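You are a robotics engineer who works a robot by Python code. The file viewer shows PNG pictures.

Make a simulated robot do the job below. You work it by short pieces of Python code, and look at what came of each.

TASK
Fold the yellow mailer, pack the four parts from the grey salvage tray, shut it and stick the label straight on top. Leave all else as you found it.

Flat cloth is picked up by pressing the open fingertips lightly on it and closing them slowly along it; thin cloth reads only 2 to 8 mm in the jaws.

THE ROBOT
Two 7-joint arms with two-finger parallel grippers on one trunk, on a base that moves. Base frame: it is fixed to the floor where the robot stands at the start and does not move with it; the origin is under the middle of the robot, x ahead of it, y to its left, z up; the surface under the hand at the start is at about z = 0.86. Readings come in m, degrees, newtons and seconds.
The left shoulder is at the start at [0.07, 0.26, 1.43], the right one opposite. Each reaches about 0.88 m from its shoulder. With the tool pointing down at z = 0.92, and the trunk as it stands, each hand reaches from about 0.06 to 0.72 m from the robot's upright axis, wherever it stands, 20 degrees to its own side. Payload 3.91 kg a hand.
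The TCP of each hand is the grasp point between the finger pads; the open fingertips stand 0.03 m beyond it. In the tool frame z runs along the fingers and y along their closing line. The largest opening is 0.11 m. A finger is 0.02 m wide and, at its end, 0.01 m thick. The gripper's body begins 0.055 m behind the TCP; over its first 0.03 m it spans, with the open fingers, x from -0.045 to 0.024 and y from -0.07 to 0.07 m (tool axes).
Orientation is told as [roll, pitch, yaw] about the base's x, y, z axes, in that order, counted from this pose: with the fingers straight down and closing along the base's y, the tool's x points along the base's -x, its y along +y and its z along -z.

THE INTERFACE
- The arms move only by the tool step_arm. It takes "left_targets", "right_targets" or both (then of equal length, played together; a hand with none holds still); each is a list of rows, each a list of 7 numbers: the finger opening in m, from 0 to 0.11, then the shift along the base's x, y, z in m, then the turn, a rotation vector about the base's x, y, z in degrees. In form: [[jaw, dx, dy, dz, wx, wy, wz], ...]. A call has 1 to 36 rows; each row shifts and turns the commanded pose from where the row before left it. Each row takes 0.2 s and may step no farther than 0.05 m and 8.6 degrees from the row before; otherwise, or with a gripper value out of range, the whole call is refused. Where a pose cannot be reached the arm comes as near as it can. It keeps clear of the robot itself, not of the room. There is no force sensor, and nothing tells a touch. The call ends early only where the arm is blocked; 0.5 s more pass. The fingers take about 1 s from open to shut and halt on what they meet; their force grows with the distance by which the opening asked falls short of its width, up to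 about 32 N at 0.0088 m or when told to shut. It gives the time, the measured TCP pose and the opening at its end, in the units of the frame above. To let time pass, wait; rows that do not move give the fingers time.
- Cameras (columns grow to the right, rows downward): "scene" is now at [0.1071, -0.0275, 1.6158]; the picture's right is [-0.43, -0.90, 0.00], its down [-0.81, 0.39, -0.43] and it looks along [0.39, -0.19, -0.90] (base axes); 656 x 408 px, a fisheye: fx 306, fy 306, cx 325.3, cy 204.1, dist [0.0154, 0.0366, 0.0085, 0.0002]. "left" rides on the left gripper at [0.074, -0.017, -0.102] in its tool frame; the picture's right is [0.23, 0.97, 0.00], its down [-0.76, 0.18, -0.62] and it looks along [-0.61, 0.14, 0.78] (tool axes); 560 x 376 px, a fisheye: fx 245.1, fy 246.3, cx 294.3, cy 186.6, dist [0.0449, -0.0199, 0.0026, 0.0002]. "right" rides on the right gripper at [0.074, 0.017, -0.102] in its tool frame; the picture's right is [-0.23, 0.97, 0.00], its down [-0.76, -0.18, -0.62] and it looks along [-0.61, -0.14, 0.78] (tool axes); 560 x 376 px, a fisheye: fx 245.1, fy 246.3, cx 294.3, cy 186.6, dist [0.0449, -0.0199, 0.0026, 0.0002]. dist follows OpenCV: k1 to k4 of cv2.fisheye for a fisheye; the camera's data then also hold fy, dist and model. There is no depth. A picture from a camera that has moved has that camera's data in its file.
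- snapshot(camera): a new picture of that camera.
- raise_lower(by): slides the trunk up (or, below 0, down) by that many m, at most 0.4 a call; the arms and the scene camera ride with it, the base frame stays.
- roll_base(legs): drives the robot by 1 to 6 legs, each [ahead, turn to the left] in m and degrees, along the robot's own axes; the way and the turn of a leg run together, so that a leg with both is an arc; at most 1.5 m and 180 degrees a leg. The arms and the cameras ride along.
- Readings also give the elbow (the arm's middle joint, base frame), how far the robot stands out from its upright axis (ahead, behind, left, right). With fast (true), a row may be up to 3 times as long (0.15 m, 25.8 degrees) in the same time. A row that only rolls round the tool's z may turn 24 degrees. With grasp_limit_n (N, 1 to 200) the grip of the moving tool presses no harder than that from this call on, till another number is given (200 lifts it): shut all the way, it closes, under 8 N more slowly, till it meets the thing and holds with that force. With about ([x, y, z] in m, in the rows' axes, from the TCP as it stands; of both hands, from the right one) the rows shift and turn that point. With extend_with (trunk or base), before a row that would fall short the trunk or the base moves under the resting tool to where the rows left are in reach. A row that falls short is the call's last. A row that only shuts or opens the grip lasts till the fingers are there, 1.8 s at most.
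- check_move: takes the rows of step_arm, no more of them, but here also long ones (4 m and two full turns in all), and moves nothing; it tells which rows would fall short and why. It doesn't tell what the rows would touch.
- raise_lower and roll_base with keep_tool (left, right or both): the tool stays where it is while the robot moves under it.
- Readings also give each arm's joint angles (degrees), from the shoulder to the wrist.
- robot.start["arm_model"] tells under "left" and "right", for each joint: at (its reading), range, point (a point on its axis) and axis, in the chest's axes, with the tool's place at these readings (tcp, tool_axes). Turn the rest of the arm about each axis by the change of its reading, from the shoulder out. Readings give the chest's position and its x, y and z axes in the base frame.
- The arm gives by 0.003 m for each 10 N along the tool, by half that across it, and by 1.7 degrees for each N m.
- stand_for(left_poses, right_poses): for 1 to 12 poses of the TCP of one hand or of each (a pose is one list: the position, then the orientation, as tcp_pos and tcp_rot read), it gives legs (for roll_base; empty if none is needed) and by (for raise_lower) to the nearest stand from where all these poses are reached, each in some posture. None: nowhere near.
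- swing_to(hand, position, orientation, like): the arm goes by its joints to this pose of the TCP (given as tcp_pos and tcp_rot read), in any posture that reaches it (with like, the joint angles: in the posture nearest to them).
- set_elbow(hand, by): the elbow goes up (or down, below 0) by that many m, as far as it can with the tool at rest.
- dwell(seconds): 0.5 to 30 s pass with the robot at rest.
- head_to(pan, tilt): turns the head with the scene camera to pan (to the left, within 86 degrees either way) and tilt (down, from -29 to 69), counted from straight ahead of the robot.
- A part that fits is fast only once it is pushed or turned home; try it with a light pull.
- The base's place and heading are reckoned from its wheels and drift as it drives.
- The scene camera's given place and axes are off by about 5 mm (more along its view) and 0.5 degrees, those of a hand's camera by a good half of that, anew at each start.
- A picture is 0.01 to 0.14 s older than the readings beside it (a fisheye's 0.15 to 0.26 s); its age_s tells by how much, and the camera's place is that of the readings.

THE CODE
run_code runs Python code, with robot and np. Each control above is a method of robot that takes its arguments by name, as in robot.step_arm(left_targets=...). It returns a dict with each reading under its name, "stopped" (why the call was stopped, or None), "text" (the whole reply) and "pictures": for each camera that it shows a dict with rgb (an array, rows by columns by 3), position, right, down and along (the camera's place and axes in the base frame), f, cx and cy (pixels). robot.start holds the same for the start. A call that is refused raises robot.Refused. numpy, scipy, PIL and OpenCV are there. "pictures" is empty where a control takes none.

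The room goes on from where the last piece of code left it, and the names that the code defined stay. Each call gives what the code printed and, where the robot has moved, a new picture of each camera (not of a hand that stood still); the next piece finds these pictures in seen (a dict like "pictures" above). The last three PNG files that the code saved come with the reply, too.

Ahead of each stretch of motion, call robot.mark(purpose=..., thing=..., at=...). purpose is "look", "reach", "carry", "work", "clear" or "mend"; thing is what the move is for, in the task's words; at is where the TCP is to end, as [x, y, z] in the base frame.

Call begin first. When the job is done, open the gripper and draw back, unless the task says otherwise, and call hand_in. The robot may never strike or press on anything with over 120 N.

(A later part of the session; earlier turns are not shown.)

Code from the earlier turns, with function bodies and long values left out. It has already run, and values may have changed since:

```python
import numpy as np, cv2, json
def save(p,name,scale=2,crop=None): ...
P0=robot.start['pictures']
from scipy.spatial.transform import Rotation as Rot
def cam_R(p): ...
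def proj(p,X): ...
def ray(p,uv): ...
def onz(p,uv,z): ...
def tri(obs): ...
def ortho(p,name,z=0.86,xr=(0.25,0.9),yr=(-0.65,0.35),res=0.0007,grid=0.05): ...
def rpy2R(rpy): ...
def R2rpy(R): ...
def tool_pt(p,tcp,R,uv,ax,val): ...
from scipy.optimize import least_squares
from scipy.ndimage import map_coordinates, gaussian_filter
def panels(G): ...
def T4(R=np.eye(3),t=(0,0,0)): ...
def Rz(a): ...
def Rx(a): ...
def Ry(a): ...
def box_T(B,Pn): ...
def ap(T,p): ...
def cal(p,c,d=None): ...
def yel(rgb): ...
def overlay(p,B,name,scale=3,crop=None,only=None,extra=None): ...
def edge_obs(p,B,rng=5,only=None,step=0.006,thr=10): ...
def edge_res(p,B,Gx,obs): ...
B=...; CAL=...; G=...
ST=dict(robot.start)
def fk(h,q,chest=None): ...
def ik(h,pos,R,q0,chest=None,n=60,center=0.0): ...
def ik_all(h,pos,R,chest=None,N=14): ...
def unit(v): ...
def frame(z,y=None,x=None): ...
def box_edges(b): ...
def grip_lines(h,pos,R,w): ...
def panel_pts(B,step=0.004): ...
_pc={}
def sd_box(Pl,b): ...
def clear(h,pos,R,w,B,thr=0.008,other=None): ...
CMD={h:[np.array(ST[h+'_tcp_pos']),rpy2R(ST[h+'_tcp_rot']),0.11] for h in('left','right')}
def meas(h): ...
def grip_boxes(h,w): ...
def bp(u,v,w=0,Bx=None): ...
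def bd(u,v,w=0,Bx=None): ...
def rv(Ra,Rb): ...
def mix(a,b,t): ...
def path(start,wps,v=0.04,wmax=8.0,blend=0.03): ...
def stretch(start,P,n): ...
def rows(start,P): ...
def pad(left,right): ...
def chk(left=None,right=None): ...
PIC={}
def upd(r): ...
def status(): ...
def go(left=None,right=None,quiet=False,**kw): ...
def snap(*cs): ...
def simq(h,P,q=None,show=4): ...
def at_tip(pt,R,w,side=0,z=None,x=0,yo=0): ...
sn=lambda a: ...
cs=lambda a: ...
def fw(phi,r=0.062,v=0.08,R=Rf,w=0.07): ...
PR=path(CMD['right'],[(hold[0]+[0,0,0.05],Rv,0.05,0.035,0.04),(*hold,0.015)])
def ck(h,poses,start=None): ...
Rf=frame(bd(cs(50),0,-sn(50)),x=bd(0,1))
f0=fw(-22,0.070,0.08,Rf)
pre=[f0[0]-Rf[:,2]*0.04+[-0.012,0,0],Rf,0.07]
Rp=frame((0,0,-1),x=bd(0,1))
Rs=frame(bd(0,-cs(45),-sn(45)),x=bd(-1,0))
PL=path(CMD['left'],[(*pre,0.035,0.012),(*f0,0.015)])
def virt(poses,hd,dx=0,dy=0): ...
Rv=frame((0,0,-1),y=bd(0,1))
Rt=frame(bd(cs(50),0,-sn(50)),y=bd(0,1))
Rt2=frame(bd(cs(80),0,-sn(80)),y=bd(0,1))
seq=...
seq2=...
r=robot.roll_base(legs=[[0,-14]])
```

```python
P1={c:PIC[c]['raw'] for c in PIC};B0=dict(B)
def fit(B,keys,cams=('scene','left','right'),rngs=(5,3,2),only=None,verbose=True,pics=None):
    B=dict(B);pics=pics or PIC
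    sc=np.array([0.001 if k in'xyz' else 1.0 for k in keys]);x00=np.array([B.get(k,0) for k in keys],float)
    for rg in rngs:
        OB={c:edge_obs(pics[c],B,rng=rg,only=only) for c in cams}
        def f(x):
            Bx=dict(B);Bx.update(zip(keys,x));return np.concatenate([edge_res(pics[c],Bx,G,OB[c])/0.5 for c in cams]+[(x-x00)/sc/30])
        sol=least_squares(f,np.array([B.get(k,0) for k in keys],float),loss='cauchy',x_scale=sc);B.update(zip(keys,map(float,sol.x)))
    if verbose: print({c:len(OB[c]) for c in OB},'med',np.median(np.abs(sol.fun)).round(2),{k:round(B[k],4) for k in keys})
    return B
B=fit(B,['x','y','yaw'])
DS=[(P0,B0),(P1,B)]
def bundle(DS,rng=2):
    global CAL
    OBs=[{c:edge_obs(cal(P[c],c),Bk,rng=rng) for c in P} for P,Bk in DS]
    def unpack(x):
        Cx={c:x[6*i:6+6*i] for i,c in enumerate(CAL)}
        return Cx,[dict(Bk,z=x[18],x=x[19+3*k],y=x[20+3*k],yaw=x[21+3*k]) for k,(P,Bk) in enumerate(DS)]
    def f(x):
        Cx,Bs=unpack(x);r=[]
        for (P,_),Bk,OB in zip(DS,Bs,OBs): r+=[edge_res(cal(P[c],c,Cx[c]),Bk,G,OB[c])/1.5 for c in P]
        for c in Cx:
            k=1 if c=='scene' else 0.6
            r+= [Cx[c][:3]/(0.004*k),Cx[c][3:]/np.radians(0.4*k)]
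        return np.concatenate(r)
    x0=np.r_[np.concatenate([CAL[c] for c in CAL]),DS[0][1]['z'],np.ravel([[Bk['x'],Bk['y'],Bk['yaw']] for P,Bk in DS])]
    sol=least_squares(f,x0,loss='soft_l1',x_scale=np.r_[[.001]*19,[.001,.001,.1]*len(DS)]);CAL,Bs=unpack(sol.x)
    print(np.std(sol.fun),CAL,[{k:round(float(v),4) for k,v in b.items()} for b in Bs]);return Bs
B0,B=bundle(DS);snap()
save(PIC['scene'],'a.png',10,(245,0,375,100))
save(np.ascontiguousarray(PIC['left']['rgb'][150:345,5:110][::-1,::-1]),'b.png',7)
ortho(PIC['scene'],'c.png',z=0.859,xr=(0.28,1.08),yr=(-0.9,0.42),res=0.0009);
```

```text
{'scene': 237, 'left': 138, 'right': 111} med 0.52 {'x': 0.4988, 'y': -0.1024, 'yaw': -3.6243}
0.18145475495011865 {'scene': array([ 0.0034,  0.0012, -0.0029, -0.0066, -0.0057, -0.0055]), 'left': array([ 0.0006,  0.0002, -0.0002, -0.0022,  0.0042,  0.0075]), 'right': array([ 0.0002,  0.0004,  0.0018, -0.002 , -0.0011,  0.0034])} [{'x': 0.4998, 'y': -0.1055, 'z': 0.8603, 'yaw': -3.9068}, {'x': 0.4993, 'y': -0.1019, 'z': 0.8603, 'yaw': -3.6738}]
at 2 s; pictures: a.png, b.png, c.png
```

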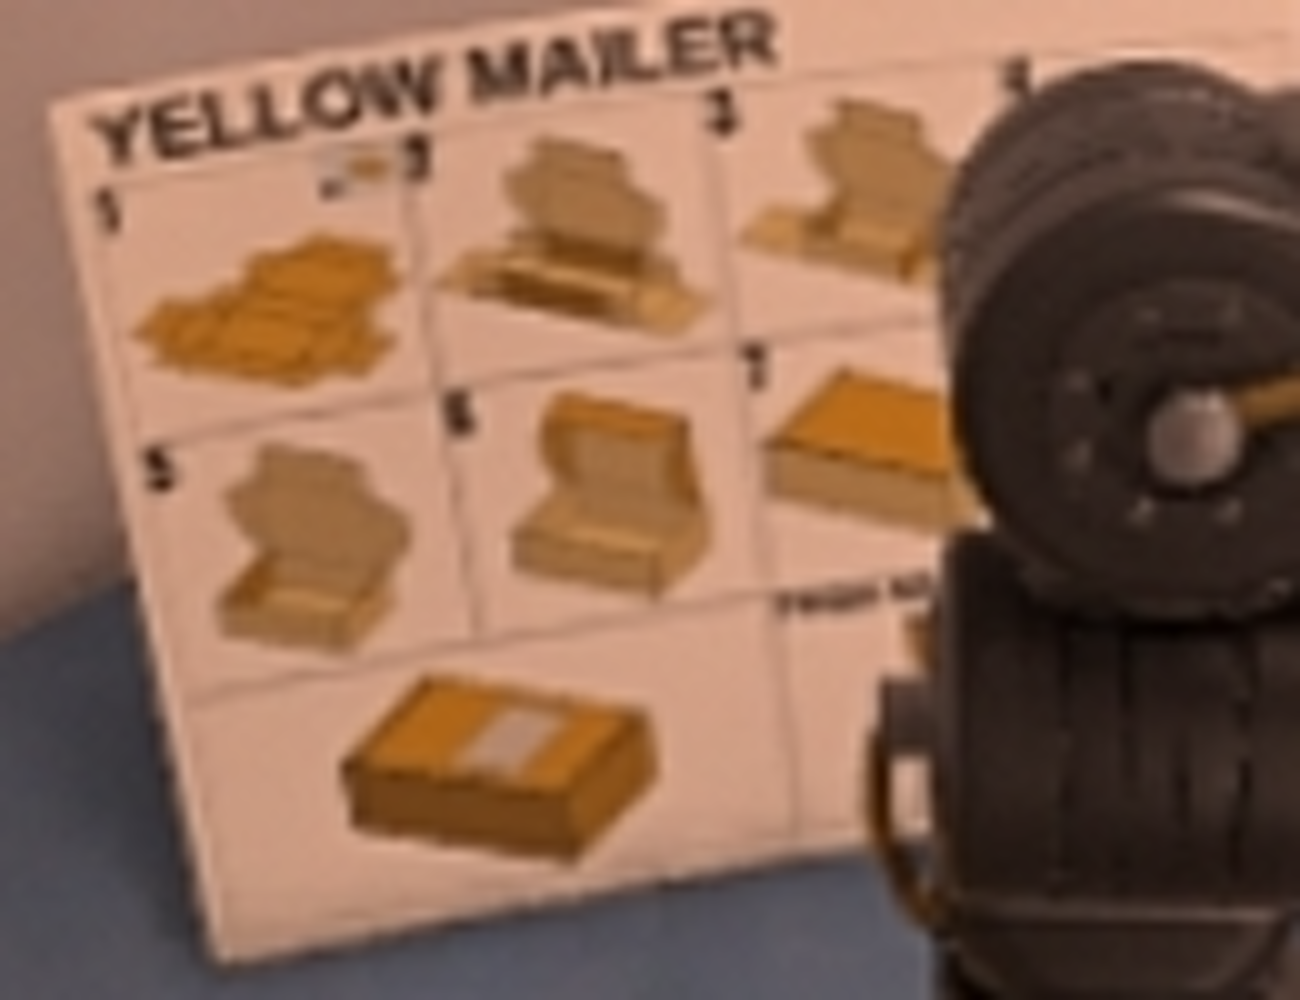

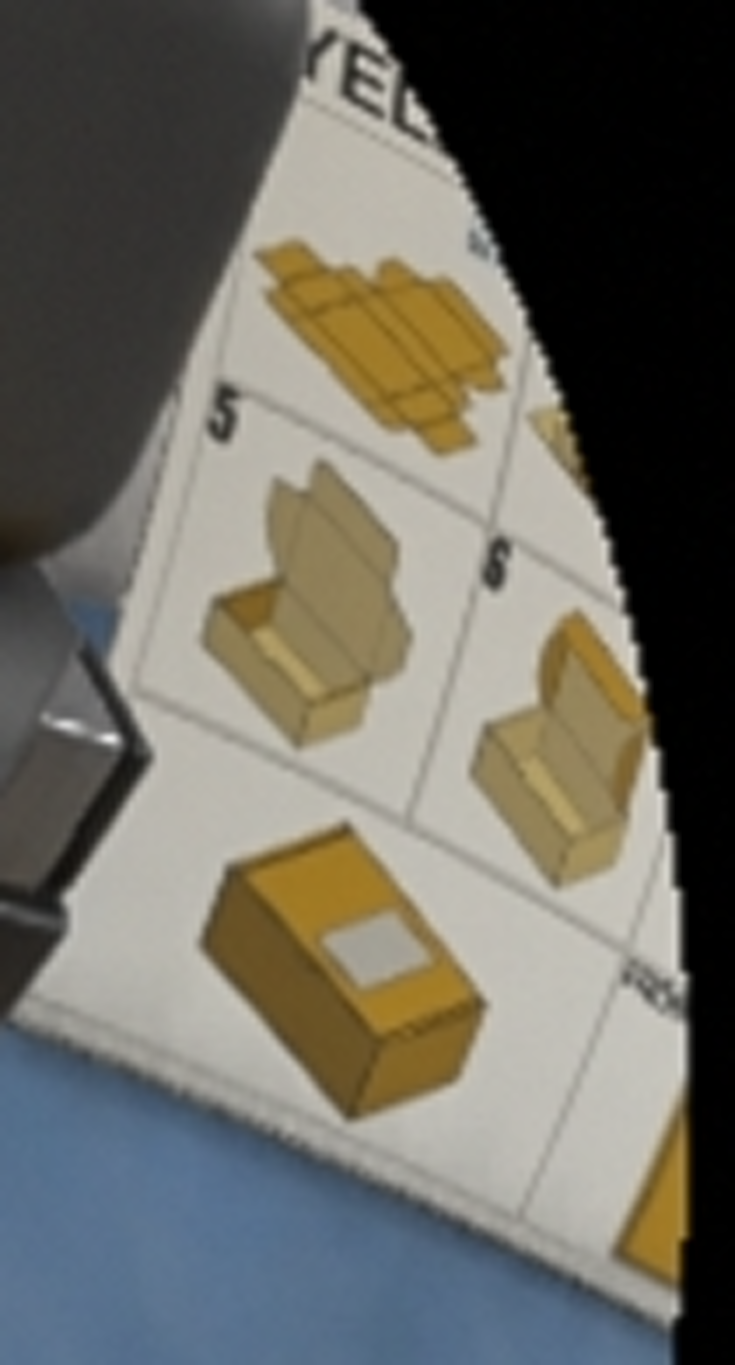

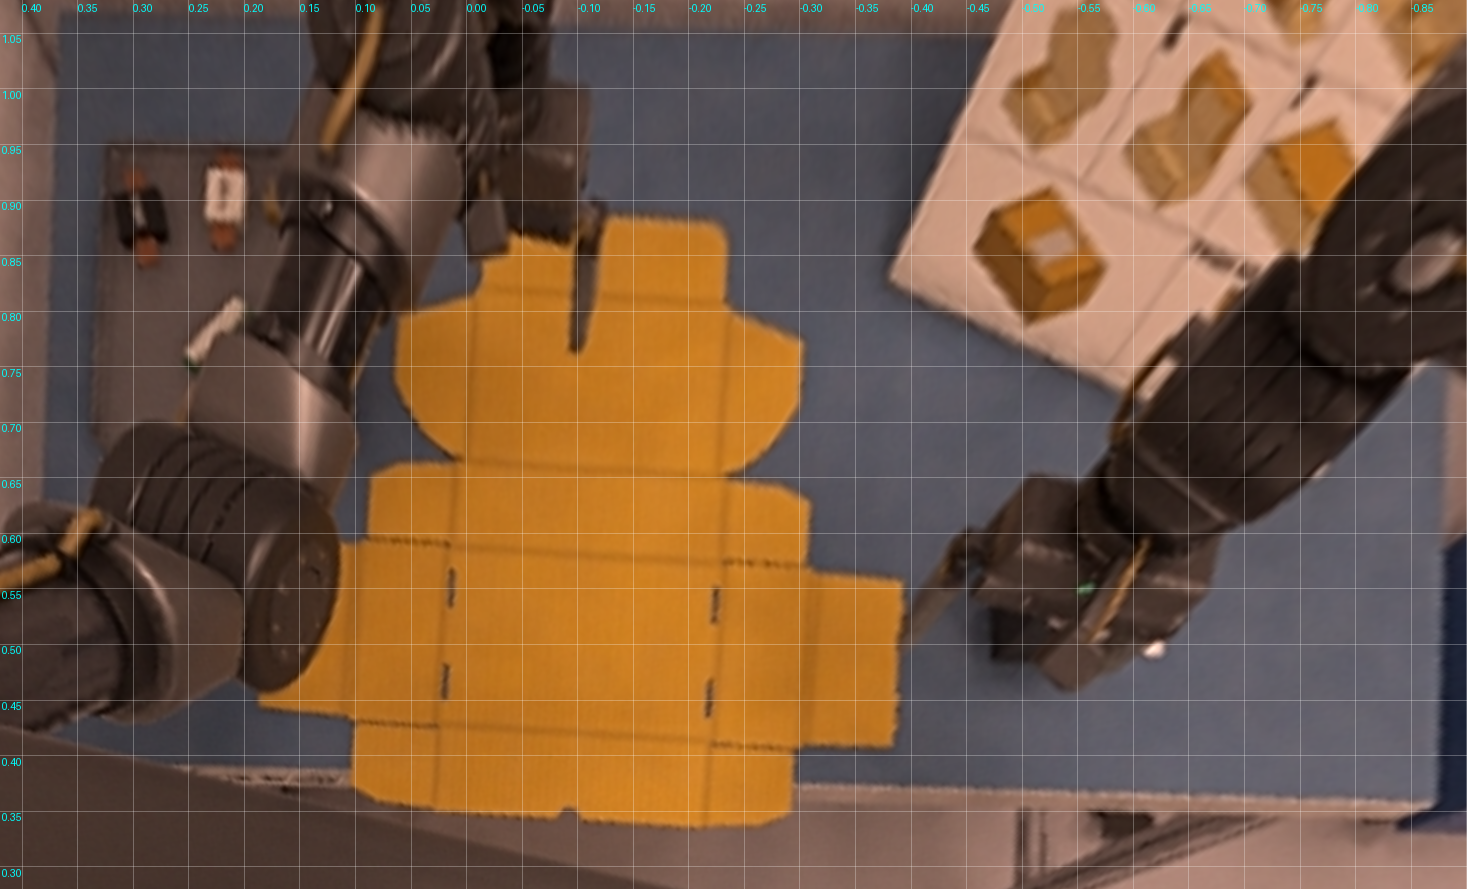

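```python
ZT=B['z']-0.0015
Rf=frame(bd(cs(50),0,-sn(50)),x=bd(0,1));low=-1 if Rf[2,1]>0 else 1
f0=fw(-22,0.070,0.07,Rf);pre=[f0[0]-Rf[:,2]*0.04+[-0.012,0,0],Rf,0.07]
PL=path(CMD['left'],[(*pre,0.035,0.012),(*f0,0.012)])
Rv=frame((0,0,-1),y=bd(0,1))
hold=at_tip(bp(0.03,-0.07,0.003),Rv,0.05)
PR=path(CMD['right'],[(hold[0]+[0,0,0.05],Rv,0.05,0.03,0.04),(*hold,0.01)])
print(len(PL),len(PR));PR=stretch(CMD['right'],PR,max(len(PL),len(PR)))
for i,p in enumerate(PL): print(i,p[0],clear('left',*p,B,thr=0.012,other=('right',*PR[i])))
t=robot.check_move(left_targets=rows(CMD['left'],PL),right_targets=rows(CMD['right'],PR[:len(PL)]))['text'];print(t)
if t.startswith('every'):
    robot.mark(purpose="reach",thing="front wall and floor of the yellow mailer",at=f0[0].tolist())
    go(PL,PR)
```

```text
15 14
0 [ 0.6177 -0.0299  1.034 ] []
1 [ 0.5901 -0.0291  1.0216] []
2 [ 0.5625 -0.0283  1.0093] []
3 [ 0.5349 -0.0276  0.997 ] []
4 [ 0.5073 -0.0268  0.9846] []
5 [ 0.4797 -0.026   0.9723] []
6 [ 0.4521 -0.0252  0.96  ] []
7 [ 0.4244 -0.0244  0.9476] []
8 [ 0.3968 -0.0236  0.9353] []
9 [ 0.3692 -0.0229  0.923 ] []
10 [ 0.3417 -0.0221  0.9106] []
11 [ 0.3426 -0.0223  0.8977] []
12 [ 0.3516 -0.0227  0.8903] [('tip-', 'front', 11.8)]
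13 [ 0.3606 -0.0231  0.883 ] [('tip-', 'front', 9.6)]
14 [ 0.3696 -0.0235  0.8757] [('tip-', 'front', 7.4), ('fin-', 'front', 7.5)]
every row is in reach
NOTE ["left joints allow a turn about the tool's z of: [0.0, -220.0]", "right joints allow a turn about the tool's z of: [10.0, -330.0]", "stopped in row 1 (left hand): the arm was blocked (arm near the robot's body); the commanded pose is now the measured one"]
STOPPED stopped in row 1 (left hand): the arm was blocked (arm near the robot's body); the commanded pose is now the measured one
left [ 0.644  -0.0324  1.0471] [0.0, 0.0, -13.8] w 0.1062 err mm [274.4  -8.9 171.4] deg [-25.6  34.9  76.4] q [41.2, -9.2, -10.3, 66.2, 0.0, -108.2, 13.7] elb [0.3733, 0.108, 1.1696]
right [ 0.3998 -0.3767  1.0537] [0.0, 0.2, -13.8] w 0.1038 err mm [-125.  -203.   165.4] deg [  0.    0.2 -10.1] q [77.0, 39.4, -92.8, 104.7, -81.8, -12.4, 154.7] elb [0.2514, -0.5492, 1.3576]
t 2.8 chest [-0.0003, -0.0009, 1.43]
at 3 s; pictures: scene, right, left
```

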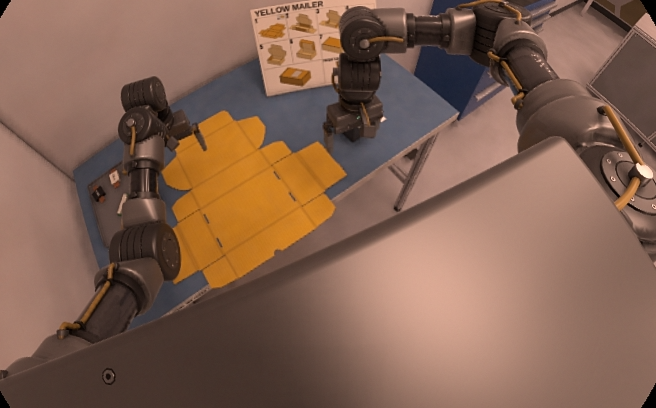

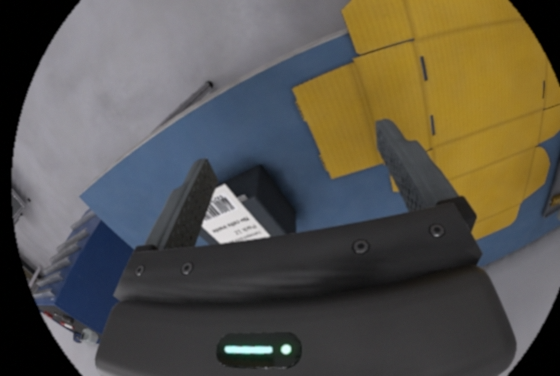

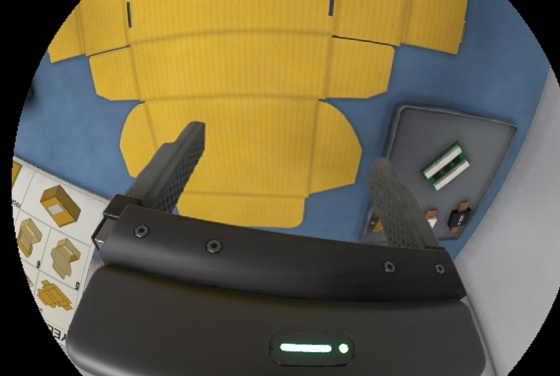

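```python
robot.mark(purpose="reach",thing="front wall and floor of the yellow mailer",at=f0[0].tolist())
r=robot.set_elbow(hand='left',by=0.025);upd(r);print(r['text'][-300:])
for h in CMD: CMD[h]=meas(h)
status()
PL=path(CMD['left'],[(*pre,0.035,0.012),(*f0,0.012)])
PR=path(CMD['right'],[(hold[0]+[0,0,0.05],Rv,0.05,0.03,0.04),(*hold,0.01)]);PR=stretch(CMD['right'],PR,len(PL))
t=robot.check_move(left_targets=rows(CMD['left'],PL),right_targets=rows(CMD['right'],PR))['text'];print(t)
q=simq('left',PL)
if t.startswith('every') and ST['left_joint angles'][1]>-6: go(PL,PR)
```

```text
.3576]
trunk travel left (down, up): [-0.94, 0.0]
robot x, y, heading: [-0.0004, 0.0028, -14.0]
stands out: [0.688, 0.284, 0.328, 0.544]
chest position: [-0.0001, -0.0007, 1.4301]
chest axes: [[0.9714, -0.2376, -0.0003], [0.2376, 0.9714, 0.0001], [0.0003, -0.0002, 1.0]]
head pan, tilt: [-25.7, 64.4]
left [ 0.6442 -0.0322  1.047 ] [0.1, -0.1, -13.8] w 0.1062 err mm [0. 0. 0.] deg [0. 0. 0.] q [44.9, -12.3, 8.2, 58.9, -48.9, -109.5, 50.0] elb [0.3865, 0.0961, 1.1897]
right [ 0.3999 -0.3766  1.0536] [0.0, 0.2, -13.8] w 0.1038 err mm [0. 0. 0.] deg [0. 0. 0.] q [77.0, 39.3, -92.8, 104.7, -81.8, -12.4, 154.7] elb [0.2514, -0.5492, 1.3576]
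t 4.1 chest [-0.0001, -0.0007, 1.4301]
every row is in reach
left 0 [  39  -13    5   68  -52 -112   47] e 0.0 0.0 elb [0.36 0.09 1.16]
left 4 [  18   -7  -18   94  -54 -109   36] e 0.0 0.0 elb [0.26 0.15 1.08]
left 8 [  18   11  -58  105  -56 -103   50] e 0.0 0.0 elb [0.27 0.25 1.08]
left 12 [ 33  12 -93 100 -56 -99  67] e 0.0 0.0 elb [0.34 0.24 1.11]
left 14 [  38   11 -100   96  -53  -93   71] e 0.0 0.0 elb [0.36 0.22 1.13]
at 4 s; pictures: scene
```

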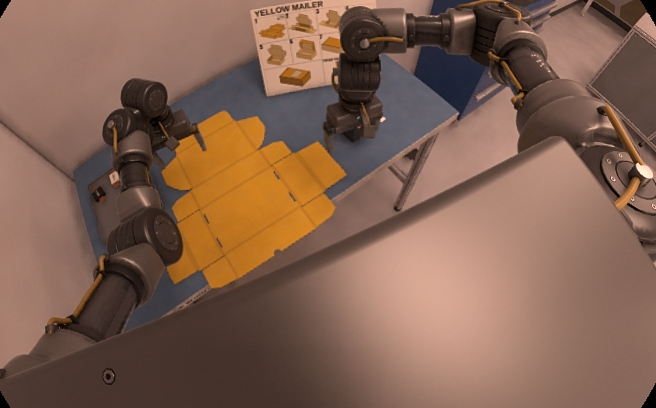

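```python
def selfd(h,q):
    p,R,pts,axs=fk(h,q);bx=grip_boxes(h,0.11)
    X=np.concatenate([np.linspace(pts[3],pts[4],12),np.linspace(pts[4]-axs[4]*0.012,pts[4]+axs[4]*0.012,3)])
    Pl=(X-p)@R
    return min(sd_box(Pl,bx[k]).min() for k in('cam','body2'))-0.04
def simq(h,P,q=None,show=4,center=0.05):
    q=ST[h+'_joint angles'] if q is None else q
    for i,p in enumerate(P):
        q,ep,er=ik(h,p[0],p[1],q,n=14,center=center);sd=selfd(h,q)
        if i%show==0 or i==len(P)-1 or ep>0.003 or er>1.5 or sd<0.006: print(h,i,np.round(q).astype(int),'e',round(ep,4),round(er,1),'self',round(sd,3),'elb',np.round(fk(h,q)[2][3],2))
    return q
print(selfd('left',robot.start['left_joint angles']),selfd('left',ST['left_joint angles']))
Rm=Rot.from_rotvec(np.radians(-20)*bd(0,1)).as_matrix()@Rz(-15)@CMD['left'][1]
PL=path(CMD['left'],[(np.array([0.60,-0.03,1.01]),Rm,0.09,0.03,0.04),(*pre,0.035,0.012),(*f0,0.012)])
PR=path(CMD['right'],[(hold[0]+[0,0,0.05],Rv,0.05,0.03,0.04),(*hold,0.01)]);PR=stretch(CMD['right'],PR,len(PL))
chk(PL,PR);simq('left',PL,show=1,center=0.0);simq('right',PR)
for i,p in enumerate(PL): print(i,clear('left',*p,B,thr=0.012,other=('right',*PR[i])))
```

```text
-0.015110224402202041 0.0011851733400088868
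check 15 rows: every row is in reach
left 0 [  39  -12    4   67  -54 -107   51] e 0.0 0.0 self 0.004 elb [0.36 0.1  1.16]
left 1 [  34  -10   -2   75  -58 -103   52] e 0.0 0.0 self 0.008 elb [0.34 0.12 1.14]
left 2 [  30   -6   -9   81  -61 -100   55] e 0.0 0.0 self 0.013 elb [0.32 0.14 1.12]
left 3 [ 26  -3 -15  87 -64 -98  56] e 0.0 0.0 self 0.014 elb [0.31 0.16 1.1 ]
left 4 [ 22  -1 -21  92 -67 -98  57] e 0.0 0.0 self 0.014 elb [0.29 0.18 1.09]
left 5 [ 20   2 -28  96 -70 -98  58] e 0.0 0.0 self 0.013 elb [0.28 0.19 1.08]
left 6 [ 19   4 -36  99 -72 -99  61] e 0.0 0.0 self 0.012 elb [0.27 0.21 1.08]
left 7 [  18    7  -44  101  -74 -100   64] e 0.0 0.0 self 0.01 elb [0.27 0.23 1.08]
left 8 [  19    9  -53  102  -77 -102   68] e 0.0 0.0 self 0.008 elb [0.27 0.24 1.08]
left 9 [  19   10  -61  103  -79 -104   71] e 0.0 0.0 self 0.005 elb [0.27 0.24 1.08]
left 10 [  19    9  -69  102  -82 -108   73] e 0.0 0.0 self 0.001 elb [0.27 0.24 1.08]
left 11 [  22    9  -76   99  -83 -106   78] e 0.0 0.0 self 0.003 elb [0.28 0.23 1.08]
left 12 [  26    9  -81   96  -83 -103   82] e 0.0 0.0 self 0.007 elb [0.3  0.22 1.09]
left 13 [ 30   8 -86  94 -83 -99  88] e 0.0 0.0 self 0.013 elb [0.32 0.21 1.1 ]
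left 14 [ 35   7 -93  91 -83 -95  94] e 0.0 0.0 self 0.019 elb [0.34 0.2  1.12]
right 0 [ 78  35 -96 102 -79 -12 155] e 0.0 0.0 self 0.107 elb [ 0.27 -0.53  1.36]
right 4 [  76   20 -102   86  -72  -12  151] e 0.0 0.0 self 0.107 elb [ 0.33 -0.45  1.34]
right 8 [  71    3 -103   61  -69  -10  139] e 0.0 0.0 self 0.106 elb [ 0.36 -0.35  1.3 ]
right 12 [  66   -4 -101   43  -66  -11  128] e 0.0 0.0 self 0.106 elb [ 0.35 -0.29  1.27]
right 14 [ 63  -6 -99  37 -65 -11 123] e 0.0 0.0 self 0.106 elb [ 0.34 -0.28  1.26]
0 []
1 []
2 []
3 []
4 []
5 []
6 []
7 []
8 []
9 []
10 []
11 []
12 [('tip-', 'front', 12.0)]
13 [('tip-', 'front', 9.7)]
14 [('tip-', 'front', 7.4), ('fin-', 'front', 7.5)]
at 4 s; pictures: scene
```

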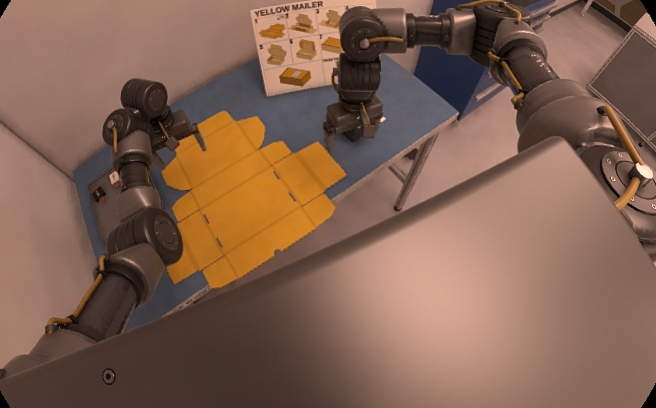

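```python
robot.mark(purpose="reach",thing="front wall and floor of the yellow mailer",at=f0[0].tolist())
go(PL,PR)
snap()
overlay(PIC['left'],B,'a.png',2.5,extra=grip_lines('left',*meas('left'))[:72]+grip_lines('right',*meas('right'))[:72]);overlay(PIC['right'],B,'b.png',2.5)
```

```text
NOTE ["left joints allow a turn about the tool's z of: [260.0, -200.0]", "right joints allow a turn about the tool's z of: [150.0, -330.0]"]
left [ 0.371  -0.0206  0.8753] [39.8, 0.2, -93.4] w 0.0706 err mm [ 1.4  2.9 -0.4] deg [0.2 0.2 0.3] q [36.6, 10.0, -96.2, 94.3, -66.0, -93.3, 80.3] elb [0.3547, 0.2191, 1.126]
right [ 0.5247 -0.1747  0.8922] [0.0, -0.1, -3.7] w 0.05 err mm [-0.1 -1.   3.9] deg [-0.  -0.1 -0. ] q [67.1, -6.5, -112.1, 42.1, -60.5, -1.8, 132.4] elb [0.3511, -0.279, 1.2746]
t 7.7 chest [-0.001, 0.0008, 1.4301]
at 8 s; pictures: scene, right, left, a.png, b.png
```

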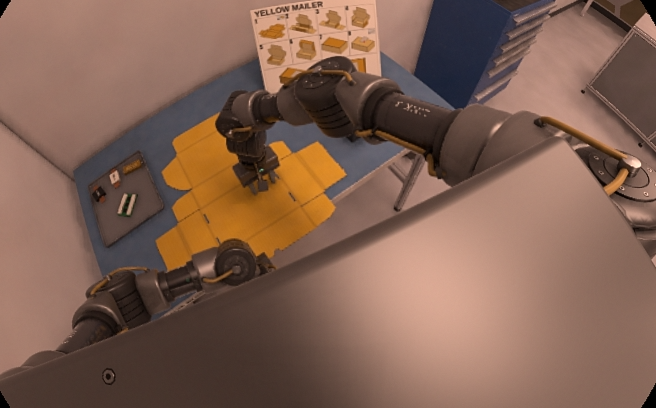

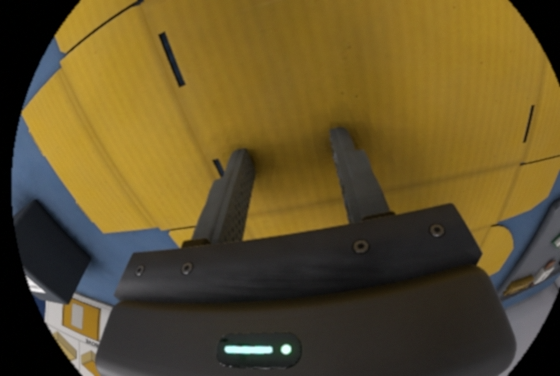

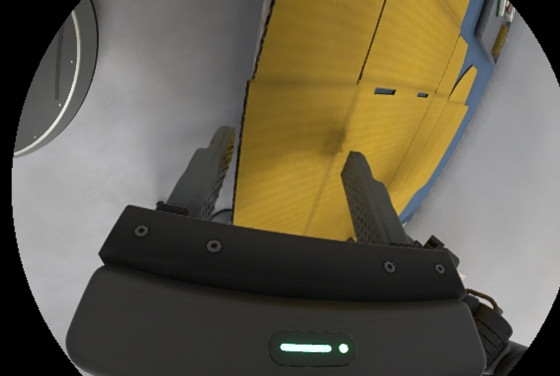

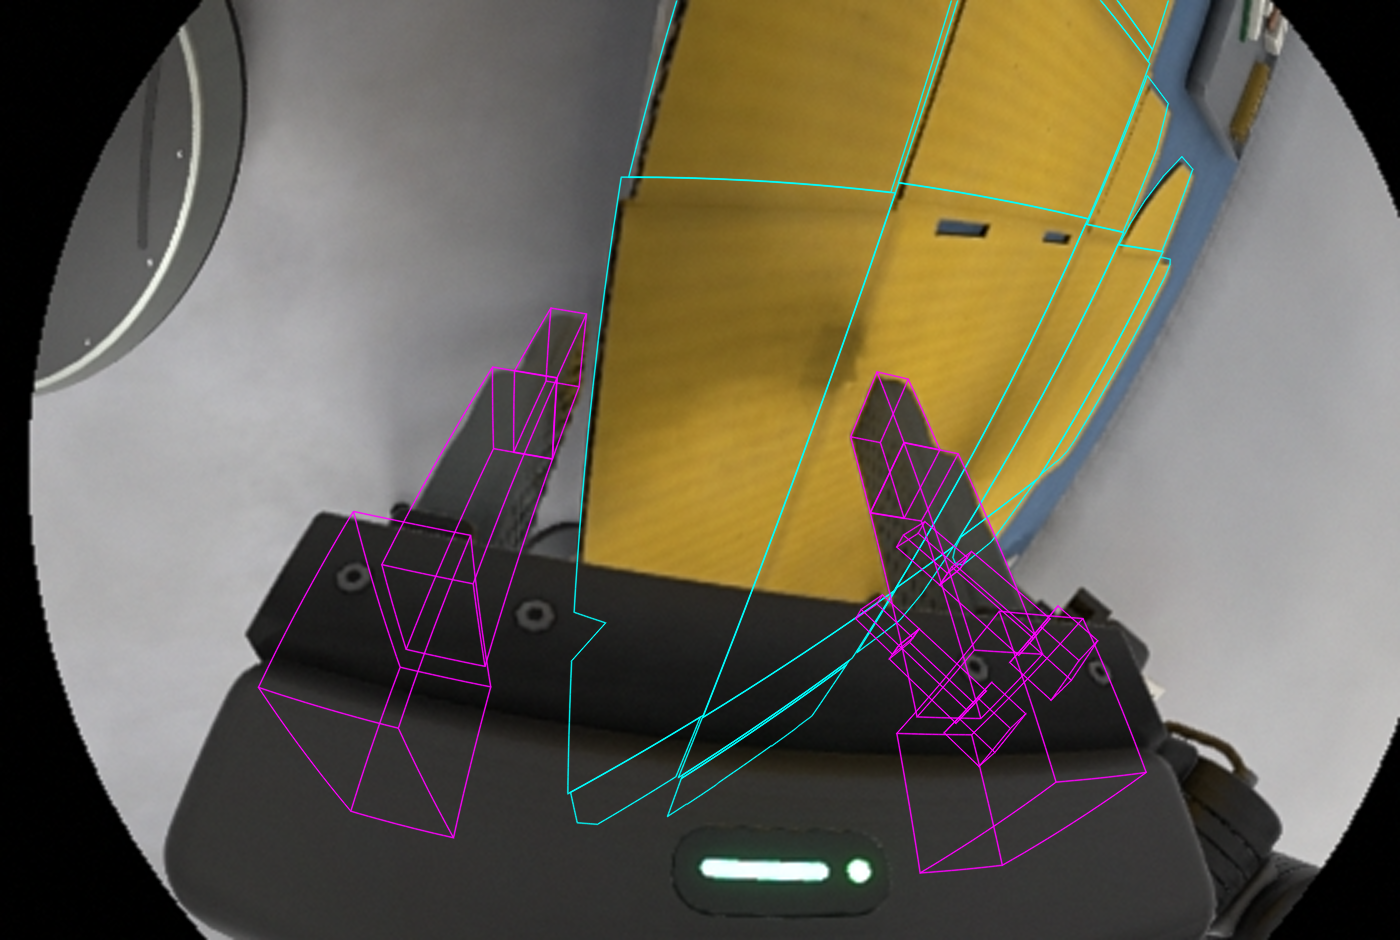

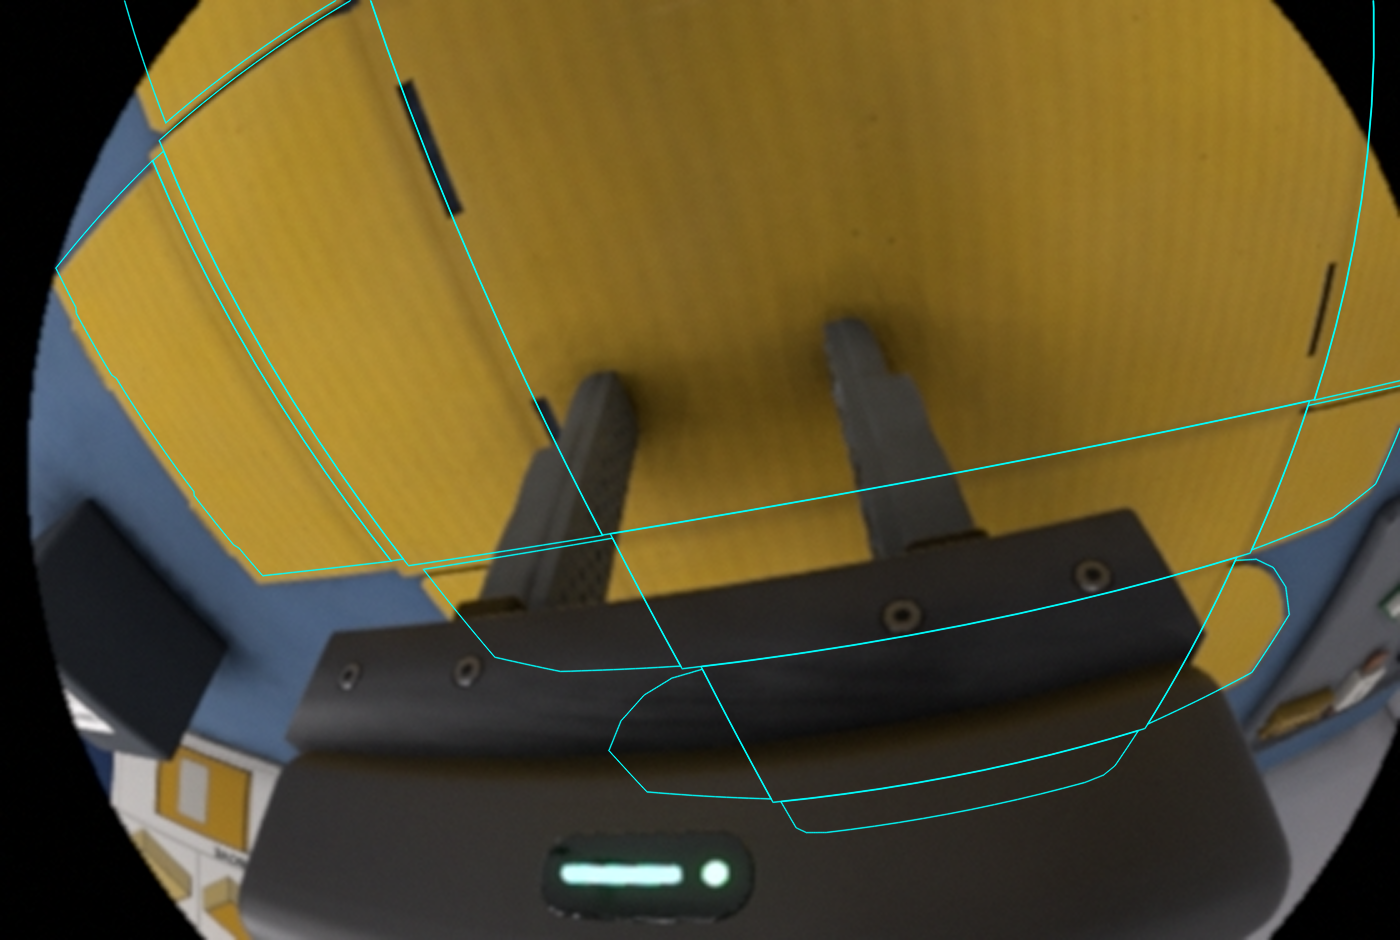

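```python
P2={c:PIC[c]['raw'] for c in PIC}
def slot_obs(p,B,rng=8):
    Y=yel(p['rgb']);T=box_T(B,panels(G))['base'];out=[]
    for su in(1,-1):
        for sv in(1,-1):
            c=np.array([su*SL[0],sv*SL[1]]);uv=proj(p,ap(T,c))
            g=np.array([[(c[0]+a,c[1]+b) for b in np.arange(-0.012,0.0121,0.0004)] for a in np.arange(-0.028,0.0281,0.0004)])
            UV=proj(p,ap(T,g))
            if UV.min()<2 or UV[...,0].max()>Y.shape[1]-3 or UV[...,1].max()>Y.shape[0]-3: continue
            v=map_coordinates(Y,[UV[...,1],UV[...,0]],order=1);m=np.median(v);w=np.maximum(m*0.8-v,0)
            if m<40 or w.sum()==0 or (w>0).mean()>0.16 or (w>0).mean()<0.03 or w[0].sum()+w[-1].sum()+w[:,0].sum()+w[:,-1].sum()>0: continue
            out.append((su,sv,proj(p,ap(T,(g*w[...,None]).sum((0,1))/w.sum()))))
    return out
SL=[0.0423,0.1186]
def bundle2(DS,rng,G1,free=('vi','vE','uF','uT','vD')):
    global CAL,G,SL
    OBs=[{c:edge_obs(cal(P[c],c),Bk,rng=rng) for c in P} for P,Bk,_ in DS];SOs=[{c:slot_obs(cal(P[c],c),Bk) for c in P} for P,Bk,_ in DS]
    print([{c:(len(a[c]),len(b[c])) for c in a} for a,b in zip(OBs,SOs)])
    nb=max(d[2] for d in DS)+1;n0=22+3*nb
    def unpack(x):
        Cx={c:x[6*i:6+6*i] for i,c in enumerate(CAL)};Gx={k:v*x[19] for k,v in G1.items()}
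        return Cx,[dict(Bk,z=x[18],x=x[22+3*k],y=x[23+3*k],yaw=x[24+3*k]) for P,Bk,k in DS],Gx,x[20:22]
    def f(x):
        Cx,Bs,Gx,sl=unpack(x);r=[];j=n0
        for (P,_,_),Bk,OB,SO in zip(DS,Bs,OBs,SOs):
            T=box_T(Bk,panels(Gx))['base']
            for c in P:
                p=cal(P[c],c,Cx[c]);p['position']=p['position']+x[j:j+3];r.append(x[j:j+3]/0.0007);j+=3
                r.append(edge_res(p,Bk,Gx,OB[c])/1.5)
                for su,sv,uv in SO[c]: r.append((proj(p,ap(T,np.array([su*sl[0],sv*sl[1]])))-uv)/0.6)
        for c in Cx:
            k=1 if c=='scene' else 0.6
            r+= [Cx[c][:3]/(0.004*k),Cx[c][3:]/np.radians(0.4*k)]
        return np.concatenate(r)
    bs=[[Bk for P,Bk,k in DS if k==i][0] for i in range(nb)]
    x0=np.r_[np.concatenate([CAL[c] for c in CAL]),DS[0][1]['z'],G['W']/G1['W'],SL,np.ravel([[Bk['x'],Bk['y'],Bk['yaw']] for Bk in bs]),np.zeros(3*sum(len(d[0]) for d in DS))]
    sol=least_squares(f,x0,loss='cauchy',x_scale='jac');CAL,Bs,G,SL=unpack(sol.x)
    print(np.median(np.abs(sol.fun)),CAL,'scale',sol.x[19],SL,[{k:round(float(v),4) for k,v in b.items()} for b in Bs]);return Bs
G1=dict(G);B['z']=0.864;B0['z']=0.864
for rg in(7,4,2):
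    B0,B,_=bundle2([(P0,B0,0),(P1,B,1),(P2,B,1)],rg,G1)
_pc.clear();snap()
overlay(PIC['left'],B,'a.png',4,(150,0,520,250),extra=grip_lines('left',*meas('left'))[:72]);overlay(PIC['right'],B,'b.png',2.5,extra=grip_lines('right',*meas('right'))[:72])
```

```text
[{'scene': (270, 0), 'right': (108, 0), 'left': (113, 0)}, {'scene': (250, 0), 'left': (146, 0), 'right': (105, 1)}, {'scene': (204, 0), 'left': (117, 1), 'right': (68, 1)}]
0.06657492782457057 {'scene': array([ 0.0052,  0.0007, -0.0009, -0.0078, -0.0071, -0.005 ]), 'left': array([ 0.0001, -0.0015, -0.0016, -0.0025,  0.003 ,  0.0067]), 'right': array([ 0.0003, -0.0004,  0.001 , -0.001 , -0.0014,  0.0047])} scale 0.9948056566318347 [0.0414 0.1183] [{'x': 0.4981, 'y': -0.1057, 'z': 0.862, 'yaw': -3.9507}, {'x': 0.4977, 'y': -0.1028, 'z': 0.862, 'yaw': -3.6654}, {'x': 0.4977, 'y': -0.1028, 'z': 0.862, 'yaw': -3.6654}]
[{'scene': (270, 0), 'right': (107, 0), 'left': (112, 0)}, {'scene': (239, 0), 'left': (144, 0), 'right': (109, 1)}, {'scene': (193, 0), 'left': (118, 1), 'right': (69, 0)}]
0.06642901883269484 {'scene': array([ 0.0045,  0.0007, -0.0009, -0.0077, -0.0064, -0.005 ]), 'left': array([-0.    , -0.0015, -0.0016, -0.0024,  0.0034,  0.0067]), 'right': array([ 0.0003, -0.0005,  0.001 , -0.0016, -0.0013,  0.0045])} scale 0.9947918806162219 [0.0422 0.1183] [{'x': 0.4981, 'y': -0.1057, 'z': 0.862, 'yaw': -3.9454}, {'x': 0.4977, 'y': -0.1028, 'z': 0.862, 'yaw': -3.6581}, {'x': 0.4977, 'y': -0.1028, 'z': 0.862, 'yaw': -3.6581}]
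[{'scene': (270, 0), 'right': (110, 0), 'left': (108, 0)}, {'scene': (236, 0), 'left': (139, 0), 'right': (110, 1)}, {'scene': (192, 0), 'left': (118, 1), 'right': (57, 0)}]
0.06463978250116377 {'scene': array([ 0.0041,  0.0007, -0.001 , -0.0078, -0.0061, -0.005 ]), 'left': array([ 0.    , -0.0014, -0.0016, -0.0019,  0.0036,  0.0068]), 'right': array([ 0.0003, -0.0005,  0.001 , -0.0016, -0.0008,  0.0045])} scale 0.9945886351411268 [0.0422 0.1182] [{'x': 0.498, 'y': -0.1055, 'z': 0.8621, 'yaw': -3.9383}, {'x': 0.4977, 'y': -0.1027, 'z': 0.8621, 'yaw': -3.659}, {'x': 0.4977, 'y': -0.1027, 'z': 0.8621, 'yaw': -3.659}]
at 8 s; pictures: a.png, b.png
```

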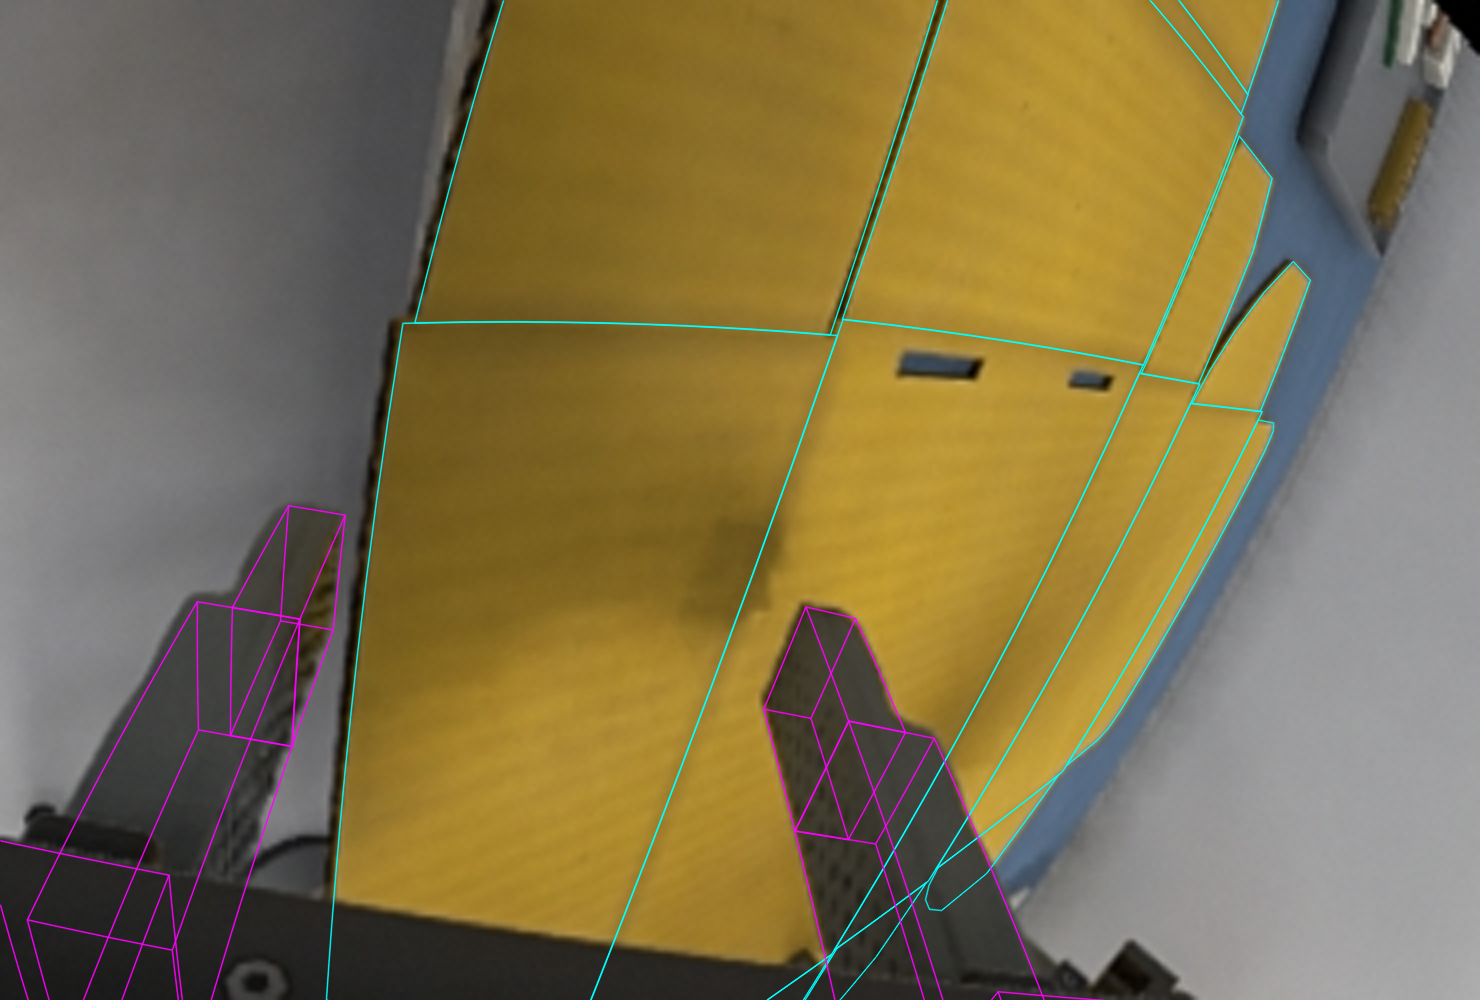

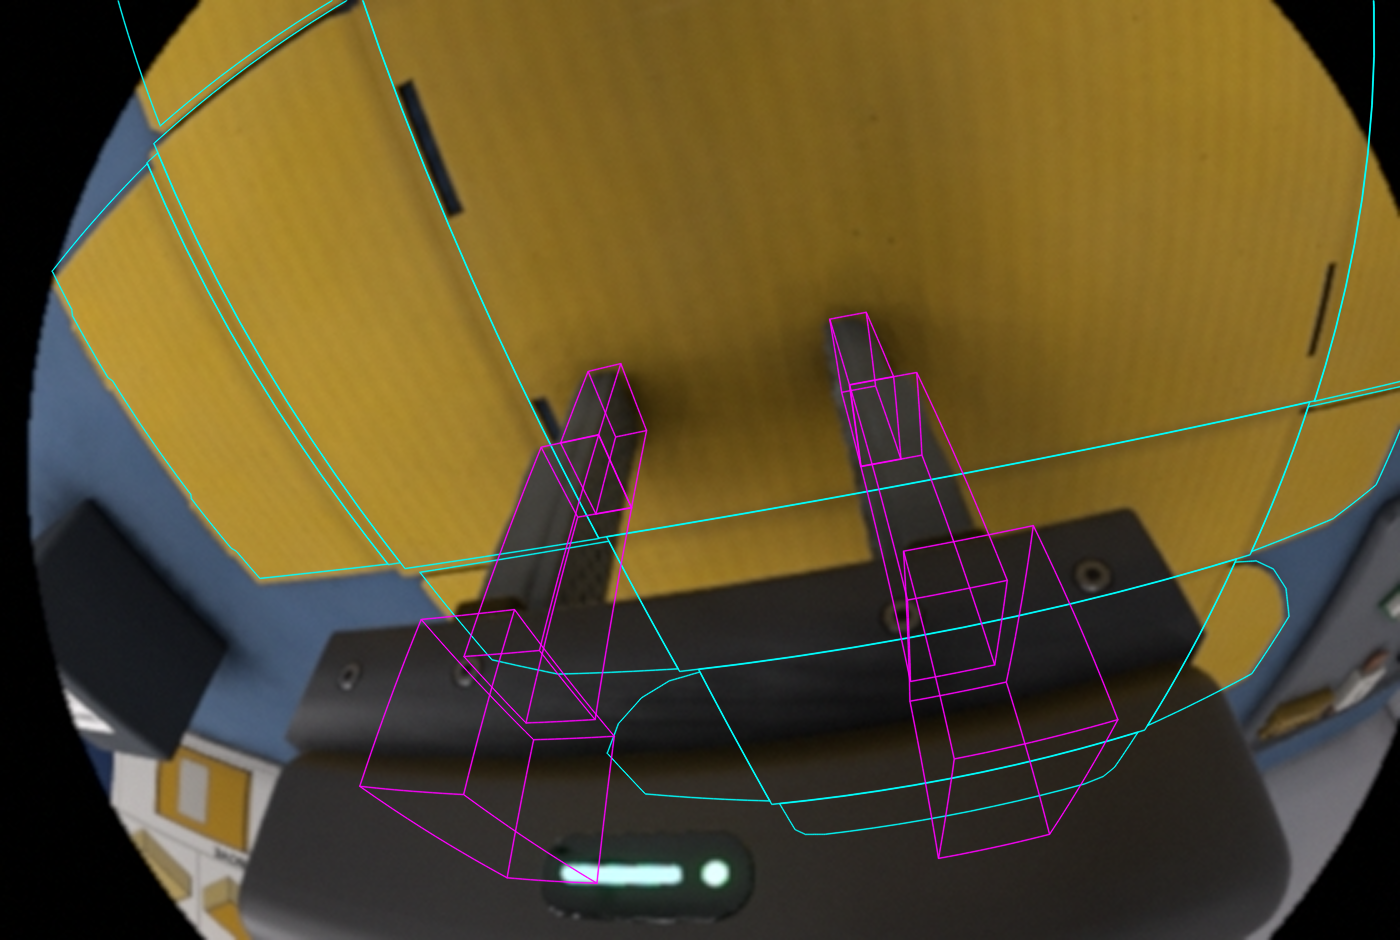

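```python
r=robot.snapshot(camera='right');print(r['text']);print(r['pictures']['right']['position'],P2['right']['position'])
save(PIC['right'],'a.png',6,(120,0,360,200))
ortho(PIC['right'],'b.png',z=B['z'],xr=(0.40,0.62),yr=(-0.41,0.1),res=0.00033,grid=0.02)
for su in(1,-1):
    for sv in(1,-1): print(bp(su*SL[0],sv*SL[1]))
```

```text
taken
[ 0.4536 -0.1527  0.9953] [ 0.4536 -0.1527  0.9953]
[0.5473 0.0126 0.8621]
[ 0.5322 -0.2233  0.8621]
[0.4631 0.018  0.8621]
[ 0.448  -0.218   0.8621]
at 8 s; pictures: a.png, b.png
```

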